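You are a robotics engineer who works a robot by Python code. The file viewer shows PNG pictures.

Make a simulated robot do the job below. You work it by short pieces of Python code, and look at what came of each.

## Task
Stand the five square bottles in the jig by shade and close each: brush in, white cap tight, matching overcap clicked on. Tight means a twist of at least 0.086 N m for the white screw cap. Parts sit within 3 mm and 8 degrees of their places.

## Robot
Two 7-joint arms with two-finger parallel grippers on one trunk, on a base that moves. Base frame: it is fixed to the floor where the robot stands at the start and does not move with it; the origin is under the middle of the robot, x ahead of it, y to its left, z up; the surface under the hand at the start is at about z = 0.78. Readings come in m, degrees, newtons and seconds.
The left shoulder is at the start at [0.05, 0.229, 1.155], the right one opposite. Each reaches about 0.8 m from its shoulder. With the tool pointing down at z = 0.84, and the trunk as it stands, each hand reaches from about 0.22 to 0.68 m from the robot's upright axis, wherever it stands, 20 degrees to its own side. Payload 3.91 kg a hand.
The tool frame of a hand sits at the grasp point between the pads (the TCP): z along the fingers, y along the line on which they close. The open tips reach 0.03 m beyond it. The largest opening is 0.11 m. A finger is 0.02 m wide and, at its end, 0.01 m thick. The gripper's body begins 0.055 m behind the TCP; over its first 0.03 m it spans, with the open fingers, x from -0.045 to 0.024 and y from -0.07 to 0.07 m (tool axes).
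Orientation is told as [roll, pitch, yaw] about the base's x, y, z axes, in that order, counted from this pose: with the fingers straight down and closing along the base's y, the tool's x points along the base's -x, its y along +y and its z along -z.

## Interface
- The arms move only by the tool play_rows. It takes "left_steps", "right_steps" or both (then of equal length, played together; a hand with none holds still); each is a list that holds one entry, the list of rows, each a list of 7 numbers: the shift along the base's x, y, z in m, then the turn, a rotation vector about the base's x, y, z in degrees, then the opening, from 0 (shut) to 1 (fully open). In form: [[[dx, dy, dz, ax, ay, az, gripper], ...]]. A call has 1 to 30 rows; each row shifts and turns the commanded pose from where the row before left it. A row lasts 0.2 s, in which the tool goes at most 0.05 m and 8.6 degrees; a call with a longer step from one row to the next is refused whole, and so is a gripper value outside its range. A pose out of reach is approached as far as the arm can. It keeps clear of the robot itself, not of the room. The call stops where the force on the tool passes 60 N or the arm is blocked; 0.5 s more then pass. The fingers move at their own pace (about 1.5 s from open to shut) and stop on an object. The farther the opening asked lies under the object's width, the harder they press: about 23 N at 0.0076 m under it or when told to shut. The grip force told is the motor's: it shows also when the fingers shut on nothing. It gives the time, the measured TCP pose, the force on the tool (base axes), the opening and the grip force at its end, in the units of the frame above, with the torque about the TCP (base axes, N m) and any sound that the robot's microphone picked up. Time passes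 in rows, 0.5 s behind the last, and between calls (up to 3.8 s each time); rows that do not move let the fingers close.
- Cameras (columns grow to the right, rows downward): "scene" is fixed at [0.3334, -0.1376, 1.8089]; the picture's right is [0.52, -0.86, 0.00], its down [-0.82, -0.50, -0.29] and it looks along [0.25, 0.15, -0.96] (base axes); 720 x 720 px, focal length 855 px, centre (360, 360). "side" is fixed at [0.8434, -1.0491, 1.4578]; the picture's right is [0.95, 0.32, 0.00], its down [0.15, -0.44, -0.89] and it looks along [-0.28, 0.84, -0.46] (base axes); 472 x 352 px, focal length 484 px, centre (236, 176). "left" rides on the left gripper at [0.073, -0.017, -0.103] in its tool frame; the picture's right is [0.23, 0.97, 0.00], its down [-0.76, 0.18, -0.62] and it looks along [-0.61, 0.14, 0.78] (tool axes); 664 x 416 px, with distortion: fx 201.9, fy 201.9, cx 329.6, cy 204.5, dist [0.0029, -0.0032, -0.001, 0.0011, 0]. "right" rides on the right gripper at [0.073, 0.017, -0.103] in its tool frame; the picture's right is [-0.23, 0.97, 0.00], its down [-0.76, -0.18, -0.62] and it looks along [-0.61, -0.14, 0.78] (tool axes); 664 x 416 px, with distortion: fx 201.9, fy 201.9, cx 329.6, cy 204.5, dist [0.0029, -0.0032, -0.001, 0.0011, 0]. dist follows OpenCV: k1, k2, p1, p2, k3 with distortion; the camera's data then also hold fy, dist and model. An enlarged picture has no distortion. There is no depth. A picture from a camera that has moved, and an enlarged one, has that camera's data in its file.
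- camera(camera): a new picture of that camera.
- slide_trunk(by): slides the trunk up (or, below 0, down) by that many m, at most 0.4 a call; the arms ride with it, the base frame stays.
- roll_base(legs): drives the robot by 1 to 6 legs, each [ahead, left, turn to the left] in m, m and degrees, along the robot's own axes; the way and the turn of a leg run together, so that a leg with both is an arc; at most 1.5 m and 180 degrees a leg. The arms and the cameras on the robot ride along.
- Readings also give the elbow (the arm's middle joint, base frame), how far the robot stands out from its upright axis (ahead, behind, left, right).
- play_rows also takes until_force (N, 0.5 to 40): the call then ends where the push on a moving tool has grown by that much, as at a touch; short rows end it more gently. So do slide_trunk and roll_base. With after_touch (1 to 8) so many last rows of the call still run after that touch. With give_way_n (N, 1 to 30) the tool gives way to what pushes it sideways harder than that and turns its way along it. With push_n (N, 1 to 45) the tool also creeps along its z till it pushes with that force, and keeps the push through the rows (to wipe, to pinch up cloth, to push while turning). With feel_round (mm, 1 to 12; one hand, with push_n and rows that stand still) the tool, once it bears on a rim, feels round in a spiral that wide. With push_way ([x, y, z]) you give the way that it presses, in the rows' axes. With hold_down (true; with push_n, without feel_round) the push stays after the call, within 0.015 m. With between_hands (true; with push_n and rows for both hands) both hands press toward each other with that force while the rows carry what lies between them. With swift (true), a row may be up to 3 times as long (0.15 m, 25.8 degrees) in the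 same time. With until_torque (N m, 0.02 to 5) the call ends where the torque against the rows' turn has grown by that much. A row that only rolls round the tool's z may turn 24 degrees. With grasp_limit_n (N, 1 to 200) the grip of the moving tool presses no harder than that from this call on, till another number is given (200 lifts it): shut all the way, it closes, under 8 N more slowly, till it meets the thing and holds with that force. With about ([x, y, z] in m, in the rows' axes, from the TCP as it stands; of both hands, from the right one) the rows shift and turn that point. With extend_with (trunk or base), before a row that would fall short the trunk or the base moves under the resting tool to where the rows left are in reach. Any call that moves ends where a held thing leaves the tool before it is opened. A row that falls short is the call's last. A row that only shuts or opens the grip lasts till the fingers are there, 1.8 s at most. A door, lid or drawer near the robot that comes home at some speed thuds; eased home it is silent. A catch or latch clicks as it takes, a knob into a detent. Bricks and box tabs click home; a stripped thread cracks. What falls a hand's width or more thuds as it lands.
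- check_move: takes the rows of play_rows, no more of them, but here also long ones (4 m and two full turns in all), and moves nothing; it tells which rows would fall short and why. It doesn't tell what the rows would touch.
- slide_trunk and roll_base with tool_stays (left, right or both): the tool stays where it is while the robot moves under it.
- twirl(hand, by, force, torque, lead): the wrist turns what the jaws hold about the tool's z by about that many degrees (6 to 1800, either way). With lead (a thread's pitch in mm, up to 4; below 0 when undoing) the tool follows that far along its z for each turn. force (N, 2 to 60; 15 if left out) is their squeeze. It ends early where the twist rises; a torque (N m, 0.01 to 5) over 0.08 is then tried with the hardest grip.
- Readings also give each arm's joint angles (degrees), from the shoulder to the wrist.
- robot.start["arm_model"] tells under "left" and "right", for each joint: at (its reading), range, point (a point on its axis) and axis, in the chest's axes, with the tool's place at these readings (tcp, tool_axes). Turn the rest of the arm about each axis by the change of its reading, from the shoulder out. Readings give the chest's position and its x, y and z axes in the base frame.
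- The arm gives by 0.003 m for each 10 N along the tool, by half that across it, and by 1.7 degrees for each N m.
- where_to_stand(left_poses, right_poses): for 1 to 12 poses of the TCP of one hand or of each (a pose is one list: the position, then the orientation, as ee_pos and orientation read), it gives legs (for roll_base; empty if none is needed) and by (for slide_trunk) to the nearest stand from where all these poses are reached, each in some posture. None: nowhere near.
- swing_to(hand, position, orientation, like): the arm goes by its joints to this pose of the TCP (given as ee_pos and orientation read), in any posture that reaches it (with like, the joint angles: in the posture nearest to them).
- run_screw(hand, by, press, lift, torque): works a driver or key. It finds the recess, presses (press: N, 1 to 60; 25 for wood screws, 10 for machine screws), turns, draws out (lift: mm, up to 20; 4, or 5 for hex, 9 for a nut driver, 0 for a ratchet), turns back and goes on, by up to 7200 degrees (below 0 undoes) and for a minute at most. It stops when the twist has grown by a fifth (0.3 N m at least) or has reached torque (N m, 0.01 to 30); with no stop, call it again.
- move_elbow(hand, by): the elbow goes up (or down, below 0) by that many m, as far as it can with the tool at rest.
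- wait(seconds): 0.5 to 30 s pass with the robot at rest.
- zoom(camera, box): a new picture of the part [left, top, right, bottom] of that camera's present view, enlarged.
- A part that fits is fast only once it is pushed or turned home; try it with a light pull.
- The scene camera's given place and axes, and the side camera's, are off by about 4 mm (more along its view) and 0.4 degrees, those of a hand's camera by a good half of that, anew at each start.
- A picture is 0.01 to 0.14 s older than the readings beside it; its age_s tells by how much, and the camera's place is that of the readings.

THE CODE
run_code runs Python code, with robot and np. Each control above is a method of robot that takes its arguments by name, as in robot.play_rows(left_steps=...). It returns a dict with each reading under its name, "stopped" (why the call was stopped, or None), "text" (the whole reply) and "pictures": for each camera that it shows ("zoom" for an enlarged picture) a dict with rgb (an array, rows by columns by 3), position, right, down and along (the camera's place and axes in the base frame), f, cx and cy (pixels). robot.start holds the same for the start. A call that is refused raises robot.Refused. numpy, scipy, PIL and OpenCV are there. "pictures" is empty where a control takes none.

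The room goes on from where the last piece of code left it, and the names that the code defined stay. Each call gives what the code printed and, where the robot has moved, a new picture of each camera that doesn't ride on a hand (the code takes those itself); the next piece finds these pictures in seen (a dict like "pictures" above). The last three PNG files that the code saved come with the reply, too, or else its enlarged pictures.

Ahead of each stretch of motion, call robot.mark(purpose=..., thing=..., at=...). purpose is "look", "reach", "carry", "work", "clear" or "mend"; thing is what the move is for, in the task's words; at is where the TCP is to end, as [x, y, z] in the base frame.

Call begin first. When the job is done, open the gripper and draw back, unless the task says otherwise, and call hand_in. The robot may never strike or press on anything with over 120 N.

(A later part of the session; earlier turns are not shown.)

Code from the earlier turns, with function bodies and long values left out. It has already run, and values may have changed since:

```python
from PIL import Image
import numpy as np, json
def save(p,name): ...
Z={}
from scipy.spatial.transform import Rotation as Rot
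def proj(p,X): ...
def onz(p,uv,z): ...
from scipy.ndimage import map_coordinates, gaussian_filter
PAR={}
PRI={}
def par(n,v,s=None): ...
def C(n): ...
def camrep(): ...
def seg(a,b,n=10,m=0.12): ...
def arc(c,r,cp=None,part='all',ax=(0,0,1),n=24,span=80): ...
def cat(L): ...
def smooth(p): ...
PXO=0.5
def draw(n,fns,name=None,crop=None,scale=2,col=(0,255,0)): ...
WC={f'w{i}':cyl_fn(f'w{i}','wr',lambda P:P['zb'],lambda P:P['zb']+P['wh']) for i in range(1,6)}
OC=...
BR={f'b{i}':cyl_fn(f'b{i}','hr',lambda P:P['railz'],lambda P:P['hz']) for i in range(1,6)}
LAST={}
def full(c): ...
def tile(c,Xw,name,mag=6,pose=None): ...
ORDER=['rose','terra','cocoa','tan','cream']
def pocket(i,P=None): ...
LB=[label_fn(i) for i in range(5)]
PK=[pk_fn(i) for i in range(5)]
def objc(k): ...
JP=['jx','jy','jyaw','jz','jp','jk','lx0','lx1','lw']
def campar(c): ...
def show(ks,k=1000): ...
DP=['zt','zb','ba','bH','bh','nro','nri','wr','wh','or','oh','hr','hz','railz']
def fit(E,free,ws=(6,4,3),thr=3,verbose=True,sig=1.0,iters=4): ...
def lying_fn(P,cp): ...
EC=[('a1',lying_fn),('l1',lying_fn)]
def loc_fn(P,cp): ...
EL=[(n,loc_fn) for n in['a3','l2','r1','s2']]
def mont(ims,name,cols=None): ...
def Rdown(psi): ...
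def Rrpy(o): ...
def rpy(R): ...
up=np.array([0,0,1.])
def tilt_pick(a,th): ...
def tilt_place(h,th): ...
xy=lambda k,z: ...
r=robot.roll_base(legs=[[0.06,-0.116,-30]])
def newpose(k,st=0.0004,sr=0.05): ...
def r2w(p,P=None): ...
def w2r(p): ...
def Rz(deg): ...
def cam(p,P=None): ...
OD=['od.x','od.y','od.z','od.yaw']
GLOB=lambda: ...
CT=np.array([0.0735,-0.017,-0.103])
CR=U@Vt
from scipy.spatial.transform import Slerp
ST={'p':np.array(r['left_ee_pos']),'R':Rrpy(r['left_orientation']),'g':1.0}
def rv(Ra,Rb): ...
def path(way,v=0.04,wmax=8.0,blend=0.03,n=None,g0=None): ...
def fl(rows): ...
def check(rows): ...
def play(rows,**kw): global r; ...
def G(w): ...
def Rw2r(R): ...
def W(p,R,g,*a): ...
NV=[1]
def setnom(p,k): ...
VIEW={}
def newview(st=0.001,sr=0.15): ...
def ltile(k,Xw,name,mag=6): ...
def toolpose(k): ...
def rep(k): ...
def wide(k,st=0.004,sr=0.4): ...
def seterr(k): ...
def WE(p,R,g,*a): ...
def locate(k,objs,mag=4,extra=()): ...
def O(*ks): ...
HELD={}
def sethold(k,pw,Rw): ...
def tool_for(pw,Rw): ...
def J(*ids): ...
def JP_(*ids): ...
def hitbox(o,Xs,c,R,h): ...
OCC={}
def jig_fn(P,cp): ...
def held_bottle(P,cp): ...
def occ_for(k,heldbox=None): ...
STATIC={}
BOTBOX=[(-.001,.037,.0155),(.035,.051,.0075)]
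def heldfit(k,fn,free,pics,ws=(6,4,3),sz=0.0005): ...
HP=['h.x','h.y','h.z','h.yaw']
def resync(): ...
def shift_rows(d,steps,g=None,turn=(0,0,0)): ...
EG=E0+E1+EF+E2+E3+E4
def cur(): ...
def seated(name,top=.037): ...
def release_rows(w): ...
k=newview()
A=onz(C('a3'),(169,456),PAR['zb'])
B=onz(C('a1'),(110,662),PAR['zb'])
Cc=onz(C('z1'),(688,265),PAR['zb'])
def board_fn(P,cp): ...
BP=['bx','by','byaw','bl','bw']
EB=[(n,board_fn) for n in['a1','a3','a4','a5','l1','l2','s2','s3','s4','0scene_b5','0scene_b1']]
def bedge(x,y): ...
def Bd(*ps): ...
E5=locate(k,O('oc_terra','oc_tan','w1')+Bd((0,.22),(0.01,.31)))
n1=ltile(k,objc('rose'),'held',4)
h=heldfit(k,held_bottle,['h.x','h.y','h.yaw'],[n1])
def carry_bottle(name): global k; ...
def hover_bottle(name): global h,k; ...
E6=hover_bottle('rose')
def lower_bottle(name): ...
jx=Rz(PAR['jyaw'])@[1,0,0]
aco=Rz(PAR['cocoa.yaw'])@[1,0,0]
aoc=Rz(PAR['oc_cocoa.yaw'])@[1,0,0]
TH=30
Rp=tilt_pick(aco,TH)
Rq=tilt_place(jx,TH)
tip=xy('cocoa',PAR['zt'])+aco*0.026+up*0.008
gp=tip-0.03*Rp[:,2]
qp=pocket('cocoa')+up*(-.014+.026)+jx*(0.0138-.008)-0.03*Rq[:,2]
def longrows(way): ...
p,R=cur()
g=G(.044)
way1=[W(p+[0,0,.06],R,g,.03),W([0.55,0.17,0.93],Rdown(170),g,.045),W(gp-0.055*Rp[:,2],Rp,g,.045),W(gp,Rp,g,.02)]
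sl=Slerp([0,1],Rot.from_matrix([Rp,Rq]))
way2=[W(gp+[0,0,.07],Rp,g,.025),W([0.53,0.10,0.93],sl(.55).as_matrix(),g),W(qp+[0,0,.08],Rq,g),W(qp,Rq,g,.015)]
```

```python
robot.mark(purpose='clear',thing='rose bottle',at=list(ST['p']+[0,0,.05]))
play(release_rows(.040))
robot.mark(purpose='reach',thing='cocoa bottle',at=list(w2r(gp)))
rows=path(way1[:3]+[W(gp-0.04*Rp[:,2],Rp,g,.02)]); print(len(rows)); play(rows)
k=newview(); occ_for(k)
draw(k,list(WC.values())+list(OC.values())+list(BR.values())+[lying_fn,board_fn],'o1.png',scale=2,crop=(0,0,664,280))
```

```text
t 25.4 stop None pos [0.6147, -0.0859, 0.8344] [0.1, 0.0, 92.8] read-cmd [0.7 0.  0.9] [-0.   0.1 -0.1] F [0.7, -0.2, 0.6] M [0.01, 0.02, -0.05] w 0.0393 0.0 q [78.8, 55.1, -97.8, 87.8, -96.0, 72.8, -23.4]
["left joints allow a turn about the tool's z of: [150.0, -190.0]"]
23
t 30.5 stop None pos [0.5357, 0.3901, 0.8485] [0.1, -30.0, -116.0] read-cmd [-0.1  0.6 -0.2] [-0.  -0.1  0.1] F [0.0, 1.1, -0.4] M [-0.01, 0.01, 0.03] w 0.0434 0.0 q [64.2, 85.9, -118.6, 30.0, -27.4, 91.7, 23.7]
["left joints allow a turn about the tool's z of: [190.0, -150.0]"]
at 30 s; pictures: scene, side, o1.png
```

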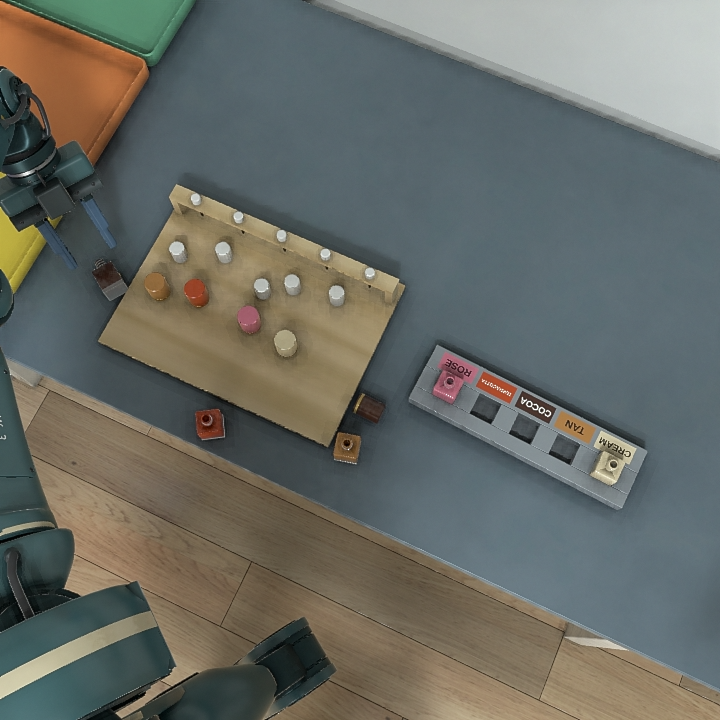

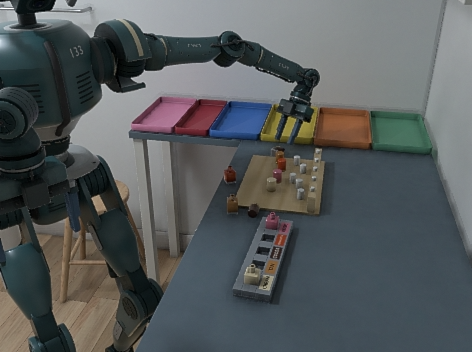

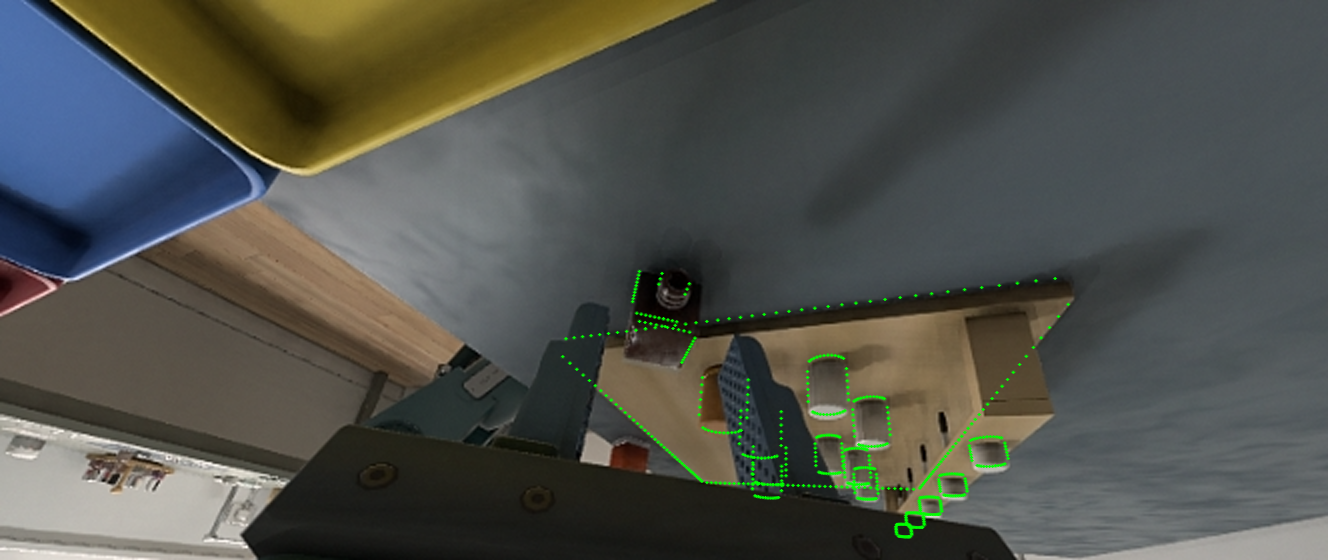

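```python
E7=locate(k,O('w1','w2','w3','b1','b2','b3','oc_tan'),mag=6)
seterr(k)
n1=ltile(k,xy('cocoa',.795)+aco*.03,'cocoa',5)
Z[n1]['rgb']=np.clip(Z[n1]['rgb']*1.8,0,255)
HELD['Rw']=np.stack([-up,np.cross(aco,-up),aco],1)
c0=xy('cocoa',PAR['zt']+0.0138)
par('h.x',c0[0],.002);par('h.y',c0[1],.002);par('h.z',c0[2],.0002);par('h.yaw',0,1)
fit([(n1,held_bottle)],['h.x','h.y'],ws=(6,4,3)); print(c0); show(HP)
draw(n1,[held_bottle],'o1.png',scale=1.3)
```

```text
n 119 median|r| 0.66
p7 tool [0.5354 0.3907 0.8479] [   0.04  -30.03 -116.1 ] true-cmd mm [-0.06  1.45 -2.08] deg [-0.04 -0.02 -0.03]
n 71 median|r| 0.98
[0.5087 0.3345 0.7952]
h.x=509.02, h.y=335.40, h.z=795.19, h.yaw=0.00
at 30 s; pictures: o1.png
```

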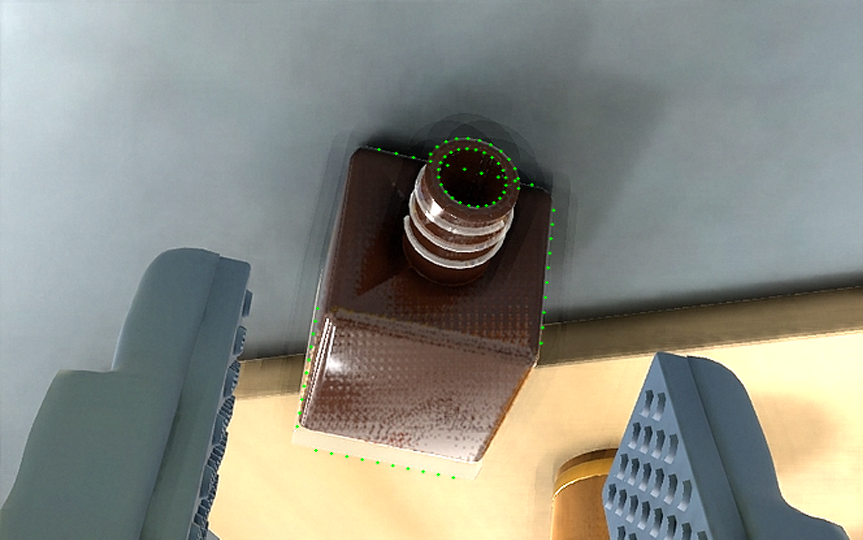

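```python
def regrade(ks):
    for kk in ks: wide(kk,0.0009,0.12)
regrade(['p5','p6','p7'])
E5=[e for e in E5 if e[1] is not board_fn]
EG+=E5+E6+E7
sd=fit(EG,GLOB()+['fg','fw','fz','jx0','jx1','jl'],ws=(3,),iters=4)
show(DP);show(JP);show(OD);camrep()
for kk in('p2','p3','p4','p5','p6','p7'): rep(kk)
par('h.z',PAR['zt']+.0138,.0002); fit([(n1,held_bottle)],['h.x','h.y'],ws=(4,3)); show(HP)
seterr(k)
c0=np.array([PAR['h.x'],PAR['h.y'],PAR['zt']]); tip=c0+aco*0.026+up*0.0085; gp=tip-0.03*Rp[:,2]
robot.mark(purpose='reach',thing='cocoa bottle',at=list(w2r(gp)))
play(path([WE(gp,Rp,G(.042),.012)])+[[0]*6+[G(.018)]])
k=newview(); HELD['R']=Rp.T@HELD['Rw']; HELD['p']=Rp.T@(c0+up*.0138-gp); occ_for(k,BOTBOX)
E8=locate(k,O('w1','w2','w3','b1','b2','b3'),mag=6)
n1=ltile(k,c0+up*.0138+aco*.03,'cocoa',4); Z[n1]['rgb']=np.clip(Z[n1]['rgb']*1.8,0,255)
p,R=toolpose(k); HELD['p']=R.T@(c0+up*.0138-p)
h=heldfit(k,held_bottle,['h.x','h.y','h.z'],[n1],sz=.0003); sethold(k,h,HELD['Rw'])
draw(n1,[held_bottle],'o1.png',scale=1.3)
```

```text
n 5353 median|r| 0.27
zt=782.13, zb=790.10, ba=27.59, bH=49.32, bh=34.28, nro=5.67, nri=4.13, wr=9.47, wh=25.24, or=13.03, oh=33.21, hr=5.98, hz=843.26, railz=833.57
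jx=619.51, jy=-190.09, jyaw=3.10, jz=803.36, jp=52.00, jk=29.02, lx0=19.20, lx1=41.19, lw=45.98
od.x=-0.55, od.y=0.12, od.z=1.20, od.yaw=0.01
scene [-1.   1.4  1.7] [ 0.09 -0.18 -0.15]
side [-0.   2.   0.6] [0.08 0.02 0.08]
left [-2.4  0.7  2.3] [ 0.2  -0.11 -0.03]
right [ 0.7 -0.7  0.1] [-0.02 -0.09  0.14]
p2 tool [0.5081 0.1776 0.8854] [ -0.04   0.05 124.35] true-cmd mm [-0.7  -0.45 -0.09] deg [-0.02 -0.06  0.04]
p3 tool [0.5119 0.1784 0.8386] [ -0.01  -0.05 124.07] true-cmd mm [-0.34  0.85  1.19] deg [ 0.04  0.06 -0.05]
p4 tool [ 0.6244 -0.2928  0.8578] [ 0.04 -0.01 93.07] true-cmd mm [-0.37 -0.15  0.58] deg [ 0.01  0.04 -0.01]
p5 tool [0.4029 0.2577 0.8284] [  0.09  -0.04 102.15] true-cmd mm [0.13 0.39 0.09] deg [0.03 0.09 0.04]
p6 tool [ 0.6141 -0.0856  0.8552] [ 0.01 -0.03 93.19] true-cmd mm [0.27 0.21 0.63] deg [0.03 0.01 0.08]
p7 tool [0.535  0.39   0.8484] [   0.    -29.97 -116.09] true-cmd mm [-0.13  0.3  -1.51] deg [ 0.03 -0.02 -0.06]
n 69 median|r| 0.77
h.x=508.82, h.y=335.23, h.z=795.93, h.yaw=0.00
t 32.3 stop None pos [0.529, 0.3708, 0.8169] [0.2, -30.0, -116.1] read-cmd [ 1.4 -0.8 -0. ] [-0.  -0.2 -0. ] F [0.5, -0.5, -0.1] M [0.02, -0.01, 0.02] w 0.0271 21.7 q [62.0, 87.1, -118.8, 38.2, -25.8, 84.2, 25.1]
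["left joints allow a turn about the tool's z of: [190.0, -150.0]"]
n 34 median|r| 0.18
p8 tool [0.5275 0.3713 0.8189] [   0.15  -30.07 -116.23] true-cmd mm [ 0.52 -0.46  0.74] deg [-0.1  -0.1  -0.16]
n 53 median|r| 0.3
held [0.5095 0.3346 0.7961] moved vs. grasp [ 0.72 -0.68  0.14] dyaw 0.0
held in tool [-23.96   0.04  40.22]
at 32 s; pictures: scene, side, o1.png
```

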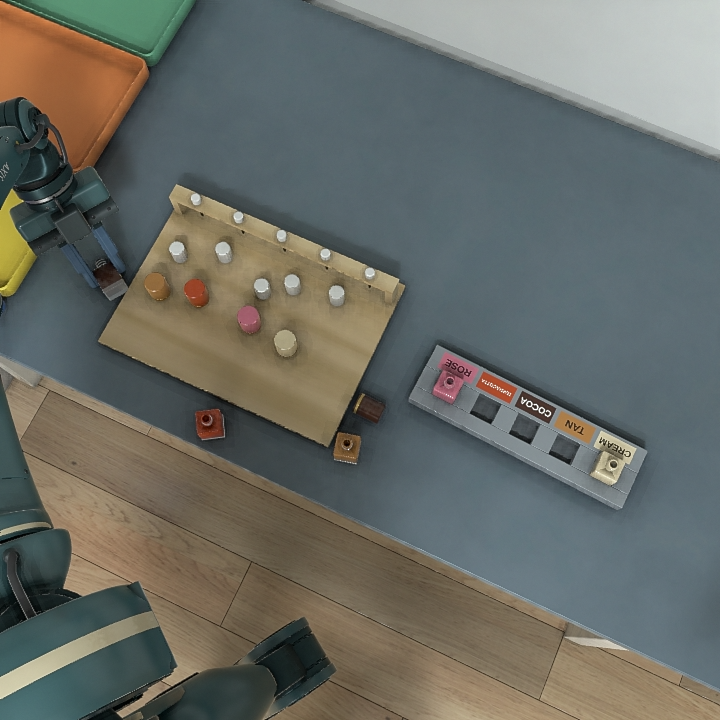

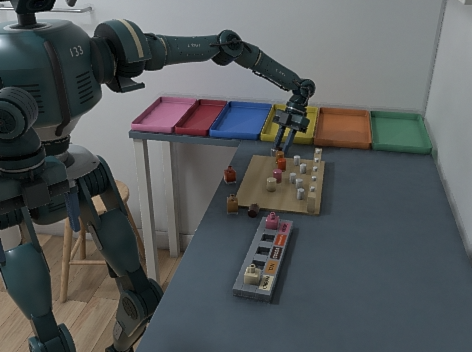

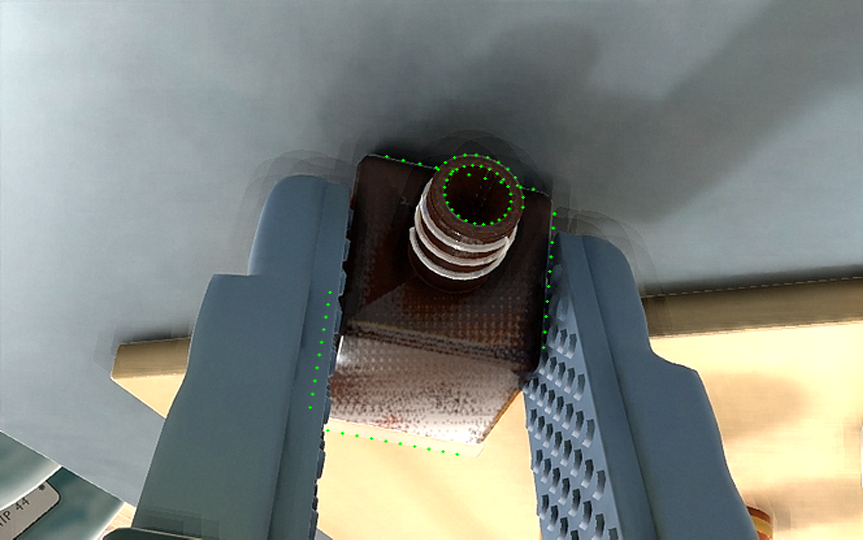

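```python
Rj=Rz(PAR['jyaw']); tp,tR=tool_for(pocket('cocoa')+[0,0,0.006],Rj); p0,R0_=cur(); g=ST['g']; sl=Slerp([0,1],Rot.from_matrix([R0_,tR]))
rows=path([W(p0+[0,0,.075],R0_,g,.025),W([0.535,0.11,0.93],sl(.5).as_matrix(),g,.035),W(tp+[0,0,.055],tR,g,.035),W(tp,tR,g,.015)],wmax=7)
print(tp,rpy(tR)); check(rows)
robot.mark(purpose='carry',thing='cocoa bottle',at=list(w2r(tp-[0,0,.02]))); play(rows)
k=newview(); occ_for(k,BOTBOX); draw(k,LB+PK+[jig_fn],'o1.png',scale=2,crop=(0,0,664,280))
```

```text
[ 0.5967 -0.1913  0.8502] [   0.       60.     -176.8996]
24 rows: every row is in reach
t 37.6 stop None pos [0.5973, -0.1909, 0.8502] [0.6, 60.0, -176.3] read-cmd [0.1 0.5 1.2] [-0.3 -0.   0.1] F [0.3, 0.0, 0.2] M [0.0, -0.01, 0.01] w 0.0271 21.8 q [78.5, 34.3, -116.1, 103.8, -163.8, 90.9, 124.4]
["left joints allow a turn about the tool's z of: [320.0, -40.0]"]
at 38 s; pictures: scene, side, o1.png
```

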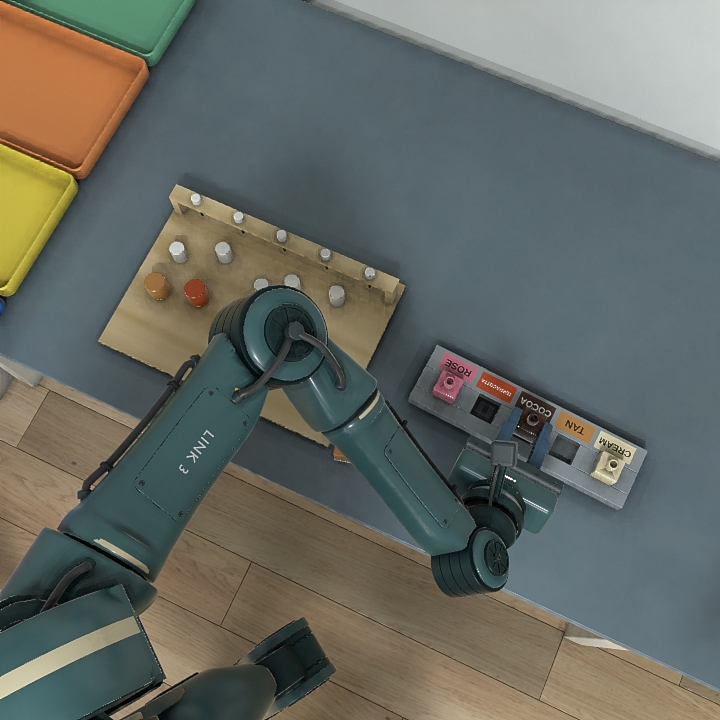

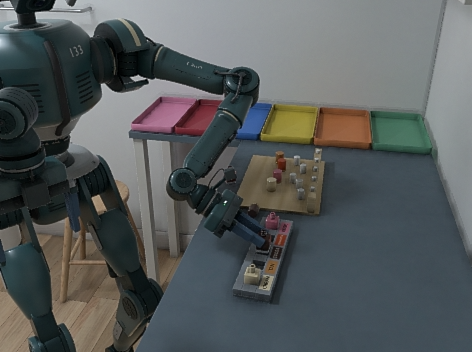

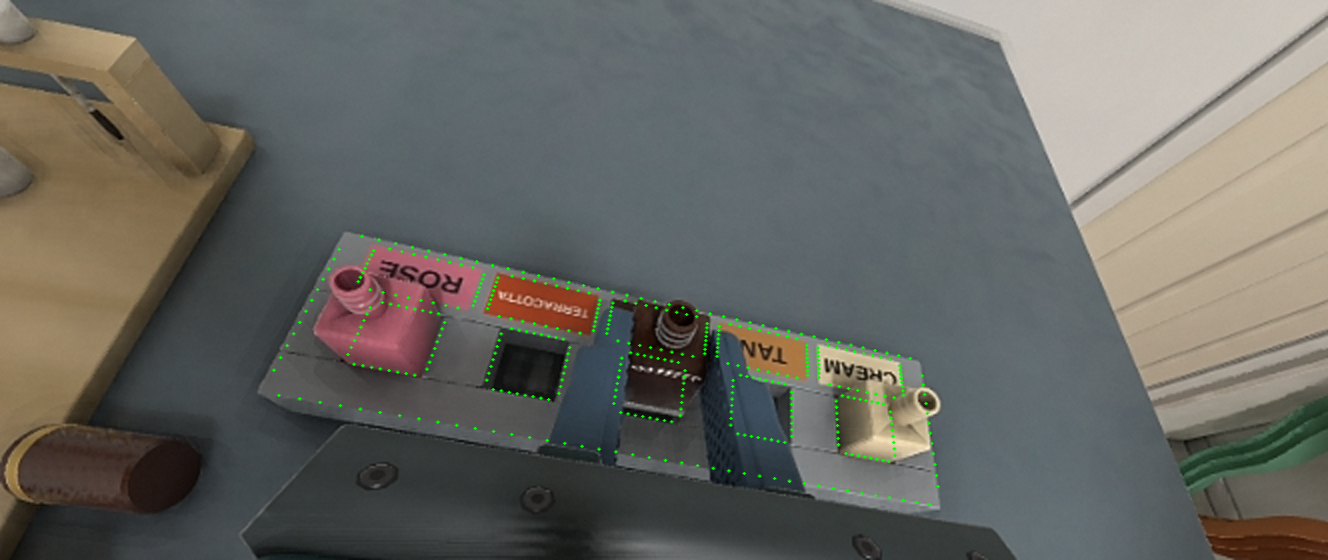

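```python
E9=locate(k,J(0,1,3,4)+JP_(1,3)+[('jig',jig_fn,pocket(1)+[-.02,0,0])])
pw=pocket(2)+[0,0,.025]; n1=ltile(k,pw,'held',5); n2=tile('side',pw,f'{k}_side'); n3=tile('scene',pw,f'{k}_scene'); Z[n2]['occ']=OCC[k]; Z[n3]['occ']=OCC[k]
for n in(n1,n2,n3): Z[n]['rgb']=np.clip(Z[n]['rgb']*1.5,0,255)
h=heldfit(k,held_bottle,HP,[n1,n2,n3]); print('offset',(h-pocket(2))*1000,'rpy',Rot.from_matrix(HELD['Rw']@Rz(PAR['h.yaw'])).as_euler('xyz',degrees=True))
mont([draw(n1,[held_bottle]+PK,scale=1.8,crop=(150,50,500,380)),draw(n2,[held_bottle]+PK,scale=2.2,crop=(110,40,360,310)),draw(n3,[held_bottle]+PK,scale=1.7,crop=(190,170,540,520))],'o1.png',3)
```

```text
n 96 median|r| 0.11
p9 tool [ 0.5977 -0.1918  0.8495] [   0.54   59.93 -176.4 ] true-cmd mm [ 0.99 -0.49 -0.74] deg [-0.28  0.05  0.03]
n 172 median|r| 0.47
held [ 0.62   -0.1906  0.809 ] moved vs. grasp [-0.47  0.12  0.36] dyaw 0.16
offset [ 0.4894 -0.5559  5.5959] rpy [-0.2719  0.0692  3.288 ]
at 38 s; pictures: o1.png
```

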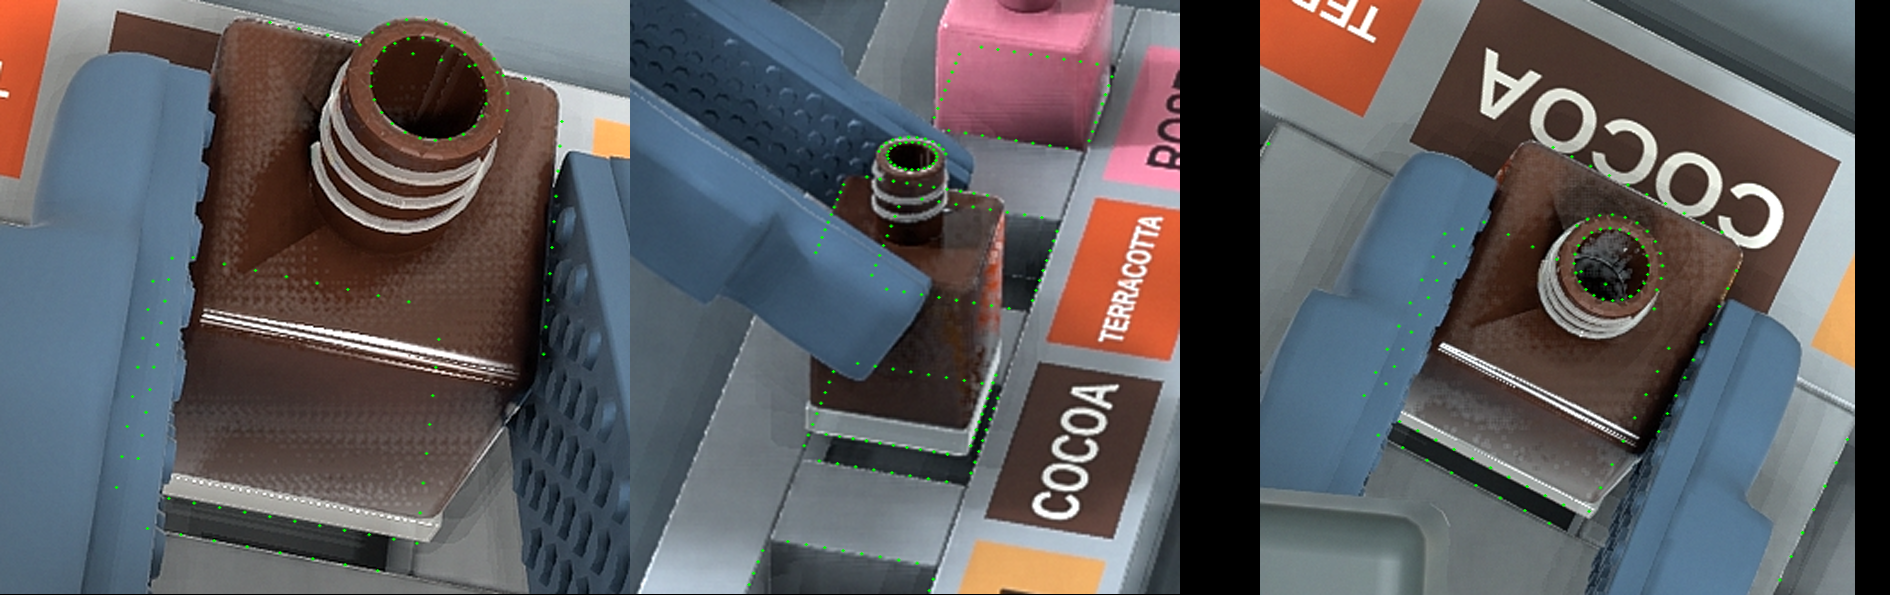

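```python
d=pocket('cocoa')-h; dz=d[2]-0.0138
rows=shift_rows(d,[-.003]+[(dz+.003)/4]*4); t=robot.check_move(left_steps=fl(rows))['text']; print(t)
if 'every row' in t: lower_bottle('cocoa')
```

```text
every row is in reach
t 39.1 stop None pos [0.5972, -0.191, 0.83] [0.1, 60.1, -176.8] read-cmd [ 0.5 -0.1  0.4] [-0.  -0.1  0.2] F [-0.1, -0.8, 2.9] M [-0.08, -0.15, -0.04] w 0.0271 21.6 q [77.9, 32.3, -119.5, 101.1, -164.2, 89.2, 127.5]
["left joints allow a turn about the tool's z of: [320.0, -40.0]"]
at 39 s; pictures: scene, side, o1.png
```

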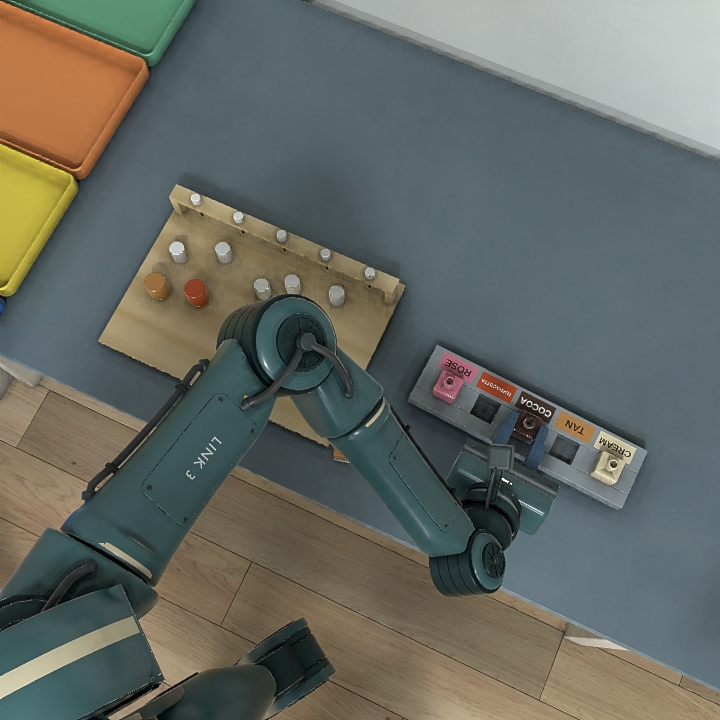

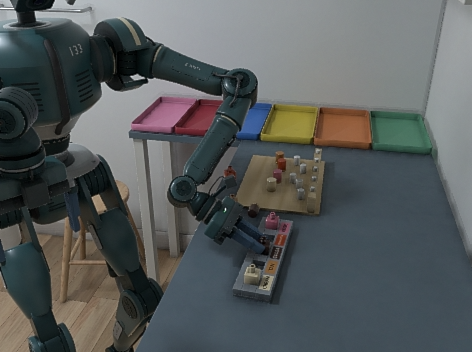

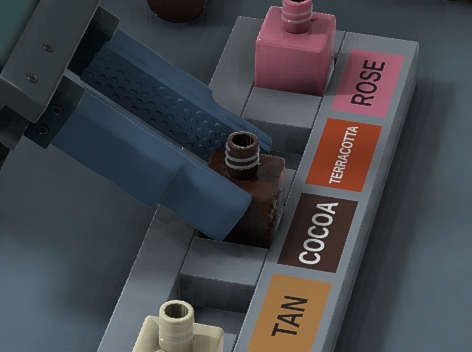

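```python
seated('cocoa')
robot.mark(purpose='clear',thing='cocoa bottle',at=list(ST['p']+[-.02,0,.05]))
play(release_rows(.040))
p,R=cur(); psi=PAR['tan.yaw']+90; gp=xy('tan',PAR['zt']+0.0478); Rg=Rdown(psi); sl=Slerp([0,1],Rot.from_matrix([R,Rg])); g=G(.04)
rows=path([W(p+[-.018,0,.045],R,g,.025),W([0.53,-0.10,0.915],sl(.55).as_matrix(),g),W(gp+[0,0,.062],Rg,g),W(gp,Rg,g,.018)])+[[0]*6+[G(.018)]]
t=robot.check_move(left_steps=fl(rows))['text']; print(len(rows),t)
def grasp_view_bottle(name,objs):
    global k,h
    k=newview(); HELD['p']=np.array([0,0,.048]); HELD['R']=Rdown(90).T; occ_for(k,BOTBOX)
    E=locate(k,objs); n1=ltile(k,objc(name),'held',4)
    p,R=toolpose(k); HELD['p']=R.T@(xy(name,PAR['zt'])-p)
    h=heldfit(k,held_bottle,['h.x','h.y','h.yaw'],[n1]); sethold(k,h,HELD['Rw']); draw(n1,[held_bottle],'o1.png',scale=1); return E
if 'every row' in t:
    robot.mark(purpose='reach',thing='tan bottle',at=list(w2r(gp))); play(rows)
    fit(EL,['oc_cocoa.x','oc_cocoa.y','oc_cocoa.yaw'],ws=(5,3))
    E10=grasp_view_bottle('tan',[('ococoa',loc_fn,xy('oc_cocoa',.795)+aoc*.016),('jig',jig_fn,pocket(0)+[-.03,.03,0])]+O('oc_cream','w5'))
```

```text
t 39.6 stop None pos [0.5961, -0.1884, 0.8287] [0.4, 60.0, -176.9] read-cmd [-0.6  2.5 -0.9] [-0.2 -0.  -0.2] F [0.7, 0.8, -0.3] M [0.03, 0.0, -0.05] w 0.0399 0.0 q [77.8, 32.5, -119.6, 101.3, -164.5, 89.1, 127.7]
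["left joints allow a turn about the tool's z of: [320.0, -40.0]"]
18 every row is in reach
t 43.9 stop None pos [0.4907, -0.0214, 0.8263] [-0.2, -0.1, 110.2] read-cmd [ 0.8 -0.3 -2.4] [ 0.2 -0.2 -0. ] F [-0.4, -0.2, 1.0] M [0.0, -0.01, -0.01] w 0.0274 22.0 q [92.7, 71.9, -121.8, 119.4, -104.6, 64.4, 10.7]
["left joints allow a turn about the tool's z of: [180.0, -160.0]"]
n 129 median|r| 0.96
n 52 median|r| 0.7
p10 tool [ 0.4902 -0.0197  0.8299] [  0.13   0.01 110.03] true-cmd mm [ 0.79  1.24 -0.07] deg [-0.05  0.12 -0.19]
n 36 median|r| 0.96
held [ 0.489  -0.0205  0.7821] moved vs. grasp [-0.39  0.5   0.  ] dyaw 0.42
held in tool [ 0.28  1.26 47.73]
at 44 s; pictures: scene, side, o1.png
```

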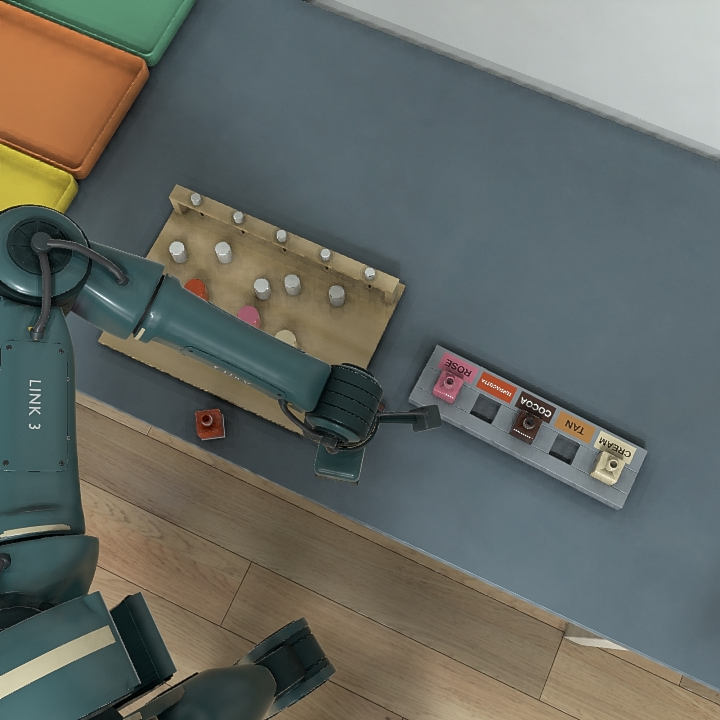

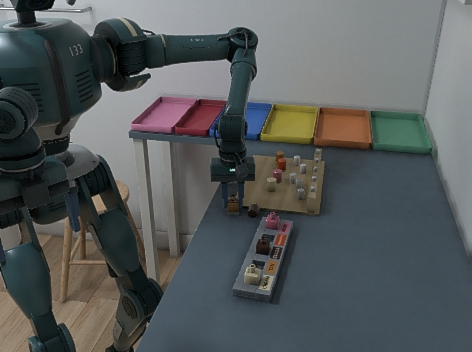

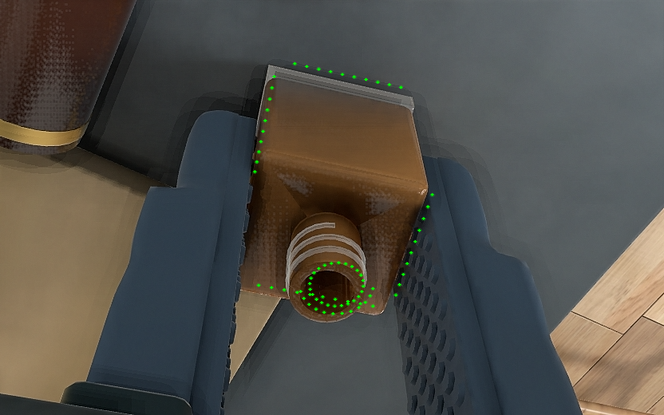

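```python
import itertools
def score(E,P):
    s=0
    for n,fn,m in E:
        c=cam(Z[n],P); Xs,T=fn(P,c['position'])
        if len(Xs)!=len(m): continue
        q=np.atleast_2d(proj(c,Xs[m])); t=np.atleast_2d(proj(c,Xs[m]+T[m]*1e-4))-q; t/=np.linalg.norm(t,axis=1)[:,None]; nr=np.stack([-t[:,1],t[:,0]],1); im=smooth(Z[n])
        a=q+2*nr-PXO;b=q-2*nr-PXO
        d=np.stack([map_coordinates(im[...,ch],[a[:,1],a[:,0]],order=1,mode='nearest')-map_coordinates(im[...,ch],[b[:,1],b[:,0]],order=1,mode='nearest') for ch in range(3)],-1)
        s+=np.sqrt(np.linalg.norm(d,axis=1)).sum()
    return s
def vismask(n,fn):
    o=C(n)['position']; Xs=fn(PAR,o)[0]; ok=np.ones(len(Xs),bool)
    for b in (Z[n].get('occ') or OCC.get(Z[n].get('pose')) or []):
        if len(b)>3 and b[3]==getattr(fn,'own',None): continue
        ok&=~hitbox(o,Xs,*b[:3])
    return ok
def search(E,names,dirs,grids):
    E=[(n,fn,vismask(n,fn)) for n,fn in E]; E=[e for e in E if e[2].any()]; x0=np.array([PAR[a] for a in names]); best=(-1,None,None)
    for u in itertools.product(*grids):
        P=dict(PAR); x=x0+np.array(u)@np.array(dirs); P.update(zip(names,x)); s=score(E,P)
        if s>best[0]: best=(s,x,u)
    PAR.update(zip(names,map(float,best[1]))); return np.array(best[2])
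def newview(st=0.001,sr=0.15):
    NV[0]+=1; k=f'p{NV[0]}'; newpose(k,st,sr); p=full('left'); Rm=Rrpy(r['left_orientation'])
    pr=(np.array(r['left_ee_pos'])+p['position']-ST['R']@CT)/2
    setnom(p,k); Z[k]=p; VIEW[k]=dict(p=ST['p'].copy(),R=ST['R'].copy(),r=r,read=pr)
    d=(ST['R']@CR).T@(pr-ST['p'])
    for a,v in zip('xyz',d): PAR[f'{k}.t{a}']=float(v)
    VIEW[k]['t0']=d; return k
def wide(k,st=0.004,sr=0.4):
    t0=VIEW.get(k,{}).get('t0',np.zeros(3))
    for a,v in zip('xyz',t0): PRI[f'{k}.t{a}']=(float(v),st); PRI[f'{k}.r{a}']=(0,np.radians(sr))
def rep(k):
    p,R=toolpose(k); v=VIEW[k]; print(k,'tool',p,np.round(rpy(R),2),'true-cmd',np.round((p-r2w(v['p']))*1000,1),'true-read',np.round((p-r2w(v.get('read',v['p'])))*1000,1),'deg',np.round(np.degrees(rv(Rz(PAR['od.yaw'])@v['R'],R)),2))
def locate(k,objs,mag=4):
    wide(k,0.0012,0.15); LAST['left']=Z[k]
    E=[(ltile(k,c,nm,mag),f) for nm,f,c in objs]; E=[e for e in E if e[0]]
    g=np.arange(-.0016,.00161,.0004); search(E,campar(k)[:2],np.eye(2),[g,g])
    fit(E,campar(k),ws=(5,4,3)); rep(k); VIEW[k]['E']=E; return E
def heldfit(k,fn,free,pics,ws=(5,4,3),sz=0.0005,rng=(.002,.0008,0)):
    p,R=toolpose(k); pw=p+R@HELD['p']; HELD['Rw']=R@HELD['R']
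    par('h.x',pw[0],.002);par('h.y',pw[1],.002);par('h.z',pw[2],sz);par('h.yaw',0,1.0); E=[(n,fn) for n in pics]
    search(E,HP[:3],R.T,[np.arange(-a,a+1e-6,.0004) for a in rng])
    fit(E,free,ws=ws); h=np.array([PAR['h.x'],PAR['h.y'],PAR['h.z']]); print('held',h,'moved vs. grasp',np.round((h-pw)*1000,2),'dyaw',round(PAR['h.yaw'],2)); return h
def grasp_view_bottle(name,objs):
    global k,h
    k=newview(); HELD['p']=np.array([0,0,.048]); HELD['R']=Rdown(90).T; occ_for(k,BOTBOX)
    E=locate(k,objs); n1=ltile(k,objc(name),'held',4)
    p,R=toolpose(k); HELD['p']=R.T@(xy(name,PAR['zt'])-p)*[1,0,1]
    h=heldfit(k,held_bottle,HP,[n1]); sethold(k,h,HELD['Rw']); mont([draw(n1,[held_bottle],scale=.8)]+[draw(n,[f],scale=.8) for n,f in E[:1]],'o1.png'); return E
E10=grasp_view_bottle('tan',[('ococoa',loc_fn,xy('oc_cocoa',.795)+aoc*.016),('jig',jig_fn,pocket(0)+[-.03,.03,0])]+O('oc_cream','w5'))
```

```text
n 59 median|r| 0.39
p11 tool [ 0.4905 -0.0206  0.8286] [  0.15   0.02 110.25] true-cmd [ 1.1  0.4 -1.4] true-read [0.8 0.6 0.7] deg [-0.07  0.13  0.03]
n 53 median|r| 0.24
held [ 0.4903 -0.0201  0.7823] moved vs. grasp [-0.08  0.54  0.12] dyaw 0.12
held in tool [-0.58 -0.12 46.32]
at 44 s; pictures: o1.png
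```

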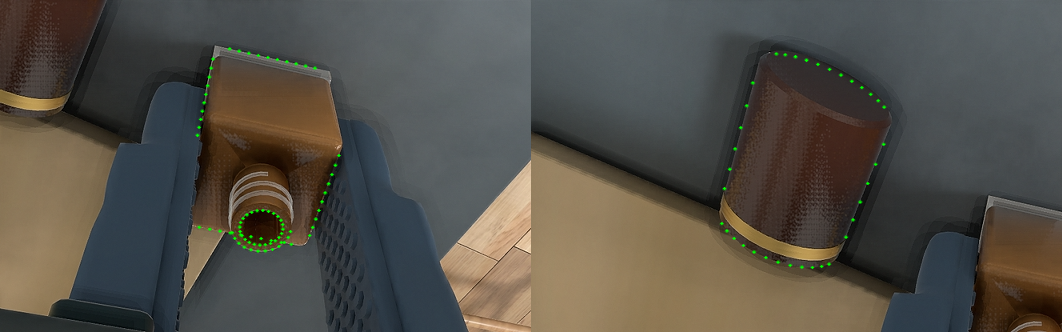

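```python
HELD['R']=Rdown(90).T
carry_bottle('tan'); E11=hover_bottle('tan')
```

```text
t 47.0 stop None pos [0.6231, -0.2413, 0.8537] [0.0, -0.1, 93.2] read-cmd [0.3 1.4 0.2] [0.1 0.  0.1] F [-0.1, 0.4, -0.2] M [0.03, 0.02, 0.0] w 0.0275 21.4 q [87.5, 27.2, -108.3, 65.0, -83.6, 71.6, -19.8]
["left joints allow a turn about the tool's z of: [150.0, -190.0]"]
n 65 median|r| 0.25
p12 tool [ 0.6224 -0.2412  0.8541] [ 0.07 -0.03 93.1 ] true-cmd [ 0.1  1.4 -0.5] true-read [-0.1  0.1  0.1] deg [0.03 0.07 0.  ]
n 105 median|r| 0.55
held [ 0.6225 -0.2408  0.8083] moved vs. grasp [ 0.07 -0.24  0.45] dyaw 0.13
offset [0.1394 1.18   4.909 ] rpy [0.031  0.0689 3.2327]
at 47 s; pictures: scene, side, o1.png
```

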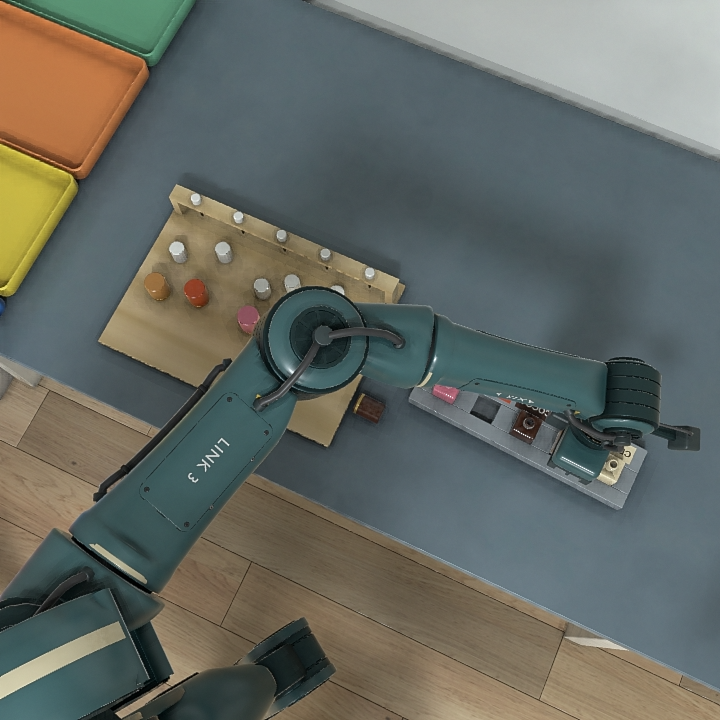

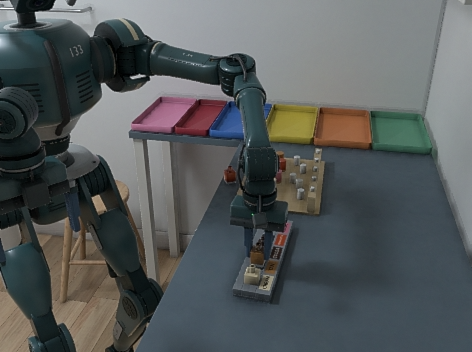

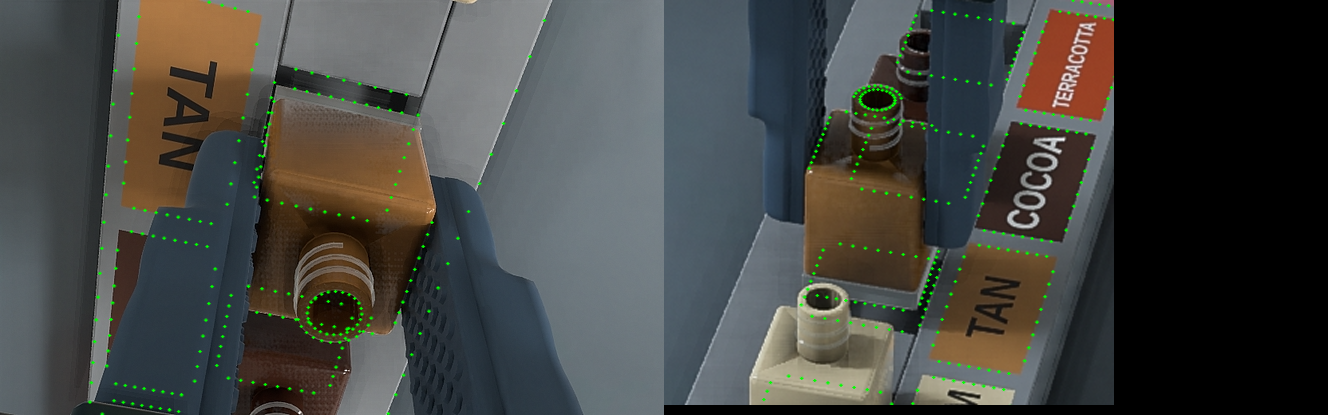

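```python
lower_bottle('tan')
ok=(not r['stopped']) and r['left_wrist_force'][2]<8 and abs(r['left_ee_pos'][2]-ST['p'][2])<0.003
print(ok)
if ok:
    seated('tan')
    robot.mark(purpose='clear',thing='tan bottle',at=list(ST['p']+[0,0,.05])); play(release_rows(.040))
    p,R=cur(); psi=PAR['terra.yaw']+90; gp=xy('terra',PAR['zt']+0.048); g=G(.042)
    rows=path([W(p+[0,0,.06],R,g,.03),W((p+gp)/2*[1,1,0]+[0,0,.905],Rdown(110),g,.045),W(gp+[0,0,.062],Rdown(psi),g,.045),W(gp,Rdown(psi),g,.02)])+[[0]*6+[G(.018)]]
    robot.mark(purpose='reach',thing='terracotta bottle',at=list(w2r(gp))); play(rows)
    E12=grasp_view_bottle('terra',O('oc_rose','oc_terra','oc_tan','w1','w2','w3'))
```

```text
t 48.3 stop None pos [0.6234, -0.2425, 0.8362] [-0.1, -0.1, 93.2] read-cmd [0.8 1.4 1.4] [ 0.1 -0.1  0.2] F [0.0, 0.8, 0.6] M [0.01, -0.02, -0.03] w 0.0275 21.7 q [85.5, 26.2, -108.5, 63.1, -84.2, 70.1, -20.4]
["left joints allow a turn about the tool's z of: [150.0, -190.0]"]
True
t 48.8 stop None pos [0.6233, -0.2427, 0.8361] [-0.1, -0.1, 93.2] read-cmd [0.7 1.2 1.3] [ 0.1 -0.1  0.2] F [0.6, -0.7, -0.9] M [0.02, 0.0, -0.02] w 0.0403 0.0 q [85.5, 26.2, -108.5, 63.2, -84.3, 70.0, -20.3]
["left joints allow a turn about the tool's z of: [150.0, -190.0]"]
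t 52.9 stop None pos [0.4284, 0.1358, 0.8295] [0.0, -0.1, 129.2] read-cmd [-0.3  1.   0.6] [0.1 0.1 0.1] F [0.6, -0.1, 0.0] M [0.0, -0.01, -0.04] w 0.027 20.2 q [98.1, 111.3, -127.7, 130.0, -112.7, 69.6, 2.8]
["left joints allow a turn about the tool's z of: [180.0, -190.0]"]
n 39 median|r| 0.24
p13 tool [0.4272 0.1353 0.8302] [  0.04  -0.03 129.01] true-cmd [-0.9  0.3  0.1] true-read [ 0.3 -0.8 -0.3] deg [-0.01  0.05 -0.13]
n 55 median|r| 0.25
held [0.4276 0.1349 0.7822] moved vs. grasp [-0.06  0.3   0.11] dyaw 0.22
held in tool [ 0.61 -0.14 47.96]
at 53 s; pictures: scene, side, o1.png
```

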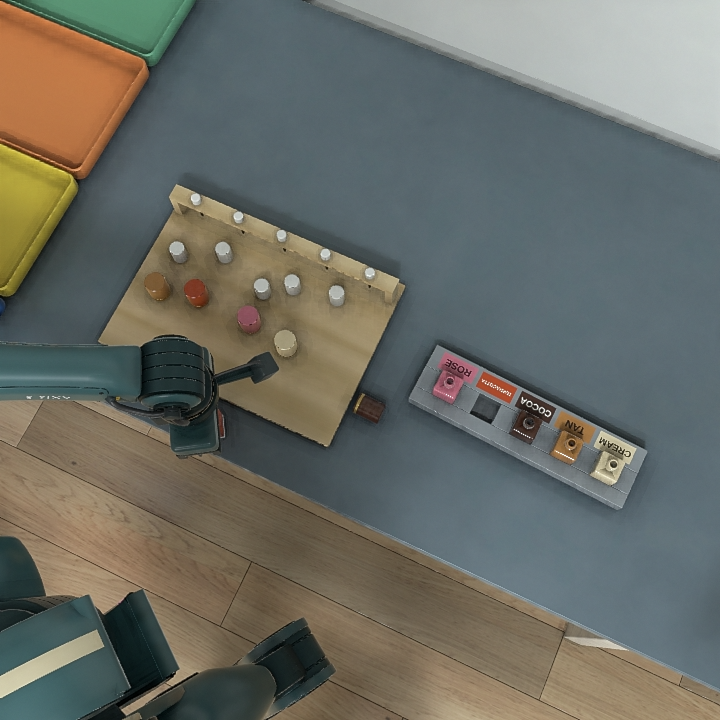

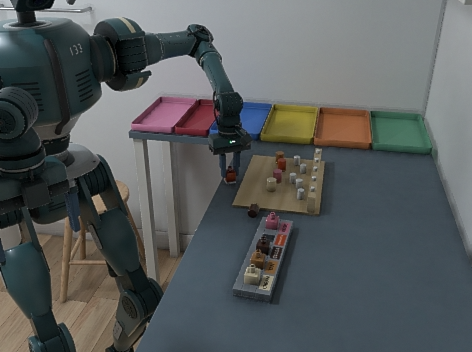

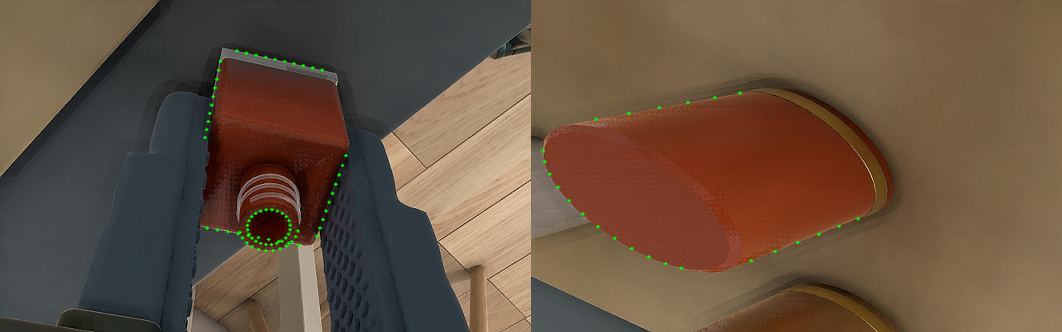

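```python
par('jf',PAR['jz']-0.014,0.001)
def neck_fn(nm):
    def fn(P,cp):
        top=np.array([P[f'n_{nm}.x'],P[f'n_{nm}.y'],P['jf']+P['bH']]); return cat([arc(top,P['nri']),arc(top,P['nro'],cp,'far')])
    fn.own='bottle_'+nm; return fn
NK={nm:neck_fn(nm) for nm in ORDER}
def neck(nm): return np.array([PAR[f'n_{nm}.x'],PAR[f'n_{nm}.y'],PAR['jf']+PAR['bH']])
for nm in ORDER: par(f'n_{nm}.x',pocket(nm)[0],.001); par(f'n_{nm}.y',pocket(nm)[1],.001)
def necks(names,tag):
    E=[]
    for nm in names:
        for c in('scene','side'): E.append((tile(c,neck(nm),f'{tag}{c}_{nm}'),NK[nm]))
    fit(E,[f'n_{nm}.{a}' for nm in names for a in 'xy']+['jf'],ws=(6,4,3))
    for nm in names: print(nm,np.round((neck(nm)-pocket(nm))*1000,2))
    show(['jf','jz']); return E
EN=necks(['rose','cocoa','tan','cream'],'N1')
HELD['R']=Rdown(90).T
carry_bottle('terra'); E13=hover_bottle('terra')
```

```text
n 286 median|r| 0.26
rose [-0.21 -0.2  36.16]
cocoa [ 0.06  0.53 36.16]
tan [ 0.12 -0.25 36.16]
cream [ 0.28 -0.14 36.16]
jf=790.19, jz=803.36
t 56.3 stop None pos [0.6164, -0.1377, 0.8549] [0.1, 0.0, 93.4] read-cmd [-0.7 -0.  -0.2] [-0.   0.1  0.3] F [0.8, 0.4, -0.4] M [-0.01, 0.0, 0.0] w 0.027 19.7 q [90.9, 45.8, -111.5, 83.3, -86.7, 69.5, -19.9]
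["left joints allow a turn about the tool's z of: [150.0, -190.0]"]
n 66 median|r| 0.26
p14 tool [ 0.6165 -0.1373  0.8557] [ 0.04  0.   93.23] true-cmd [ 0.   0.3 -0.6] true-read [ 0.4 -0.2 -0.4] deg [-0.    0.03  0.13]
n 109 median|r| 0.51
held [ 0.6167 -0.138   0.808 ] moved vs. grasp [ 0.02 -0.17  0.29] dyaw 0.09
offset [0.0014 0.1235 4.6653] rpy [-0.0022  0.035   3.3251]
at 56 s; pictures: scene, side, o1.png
```

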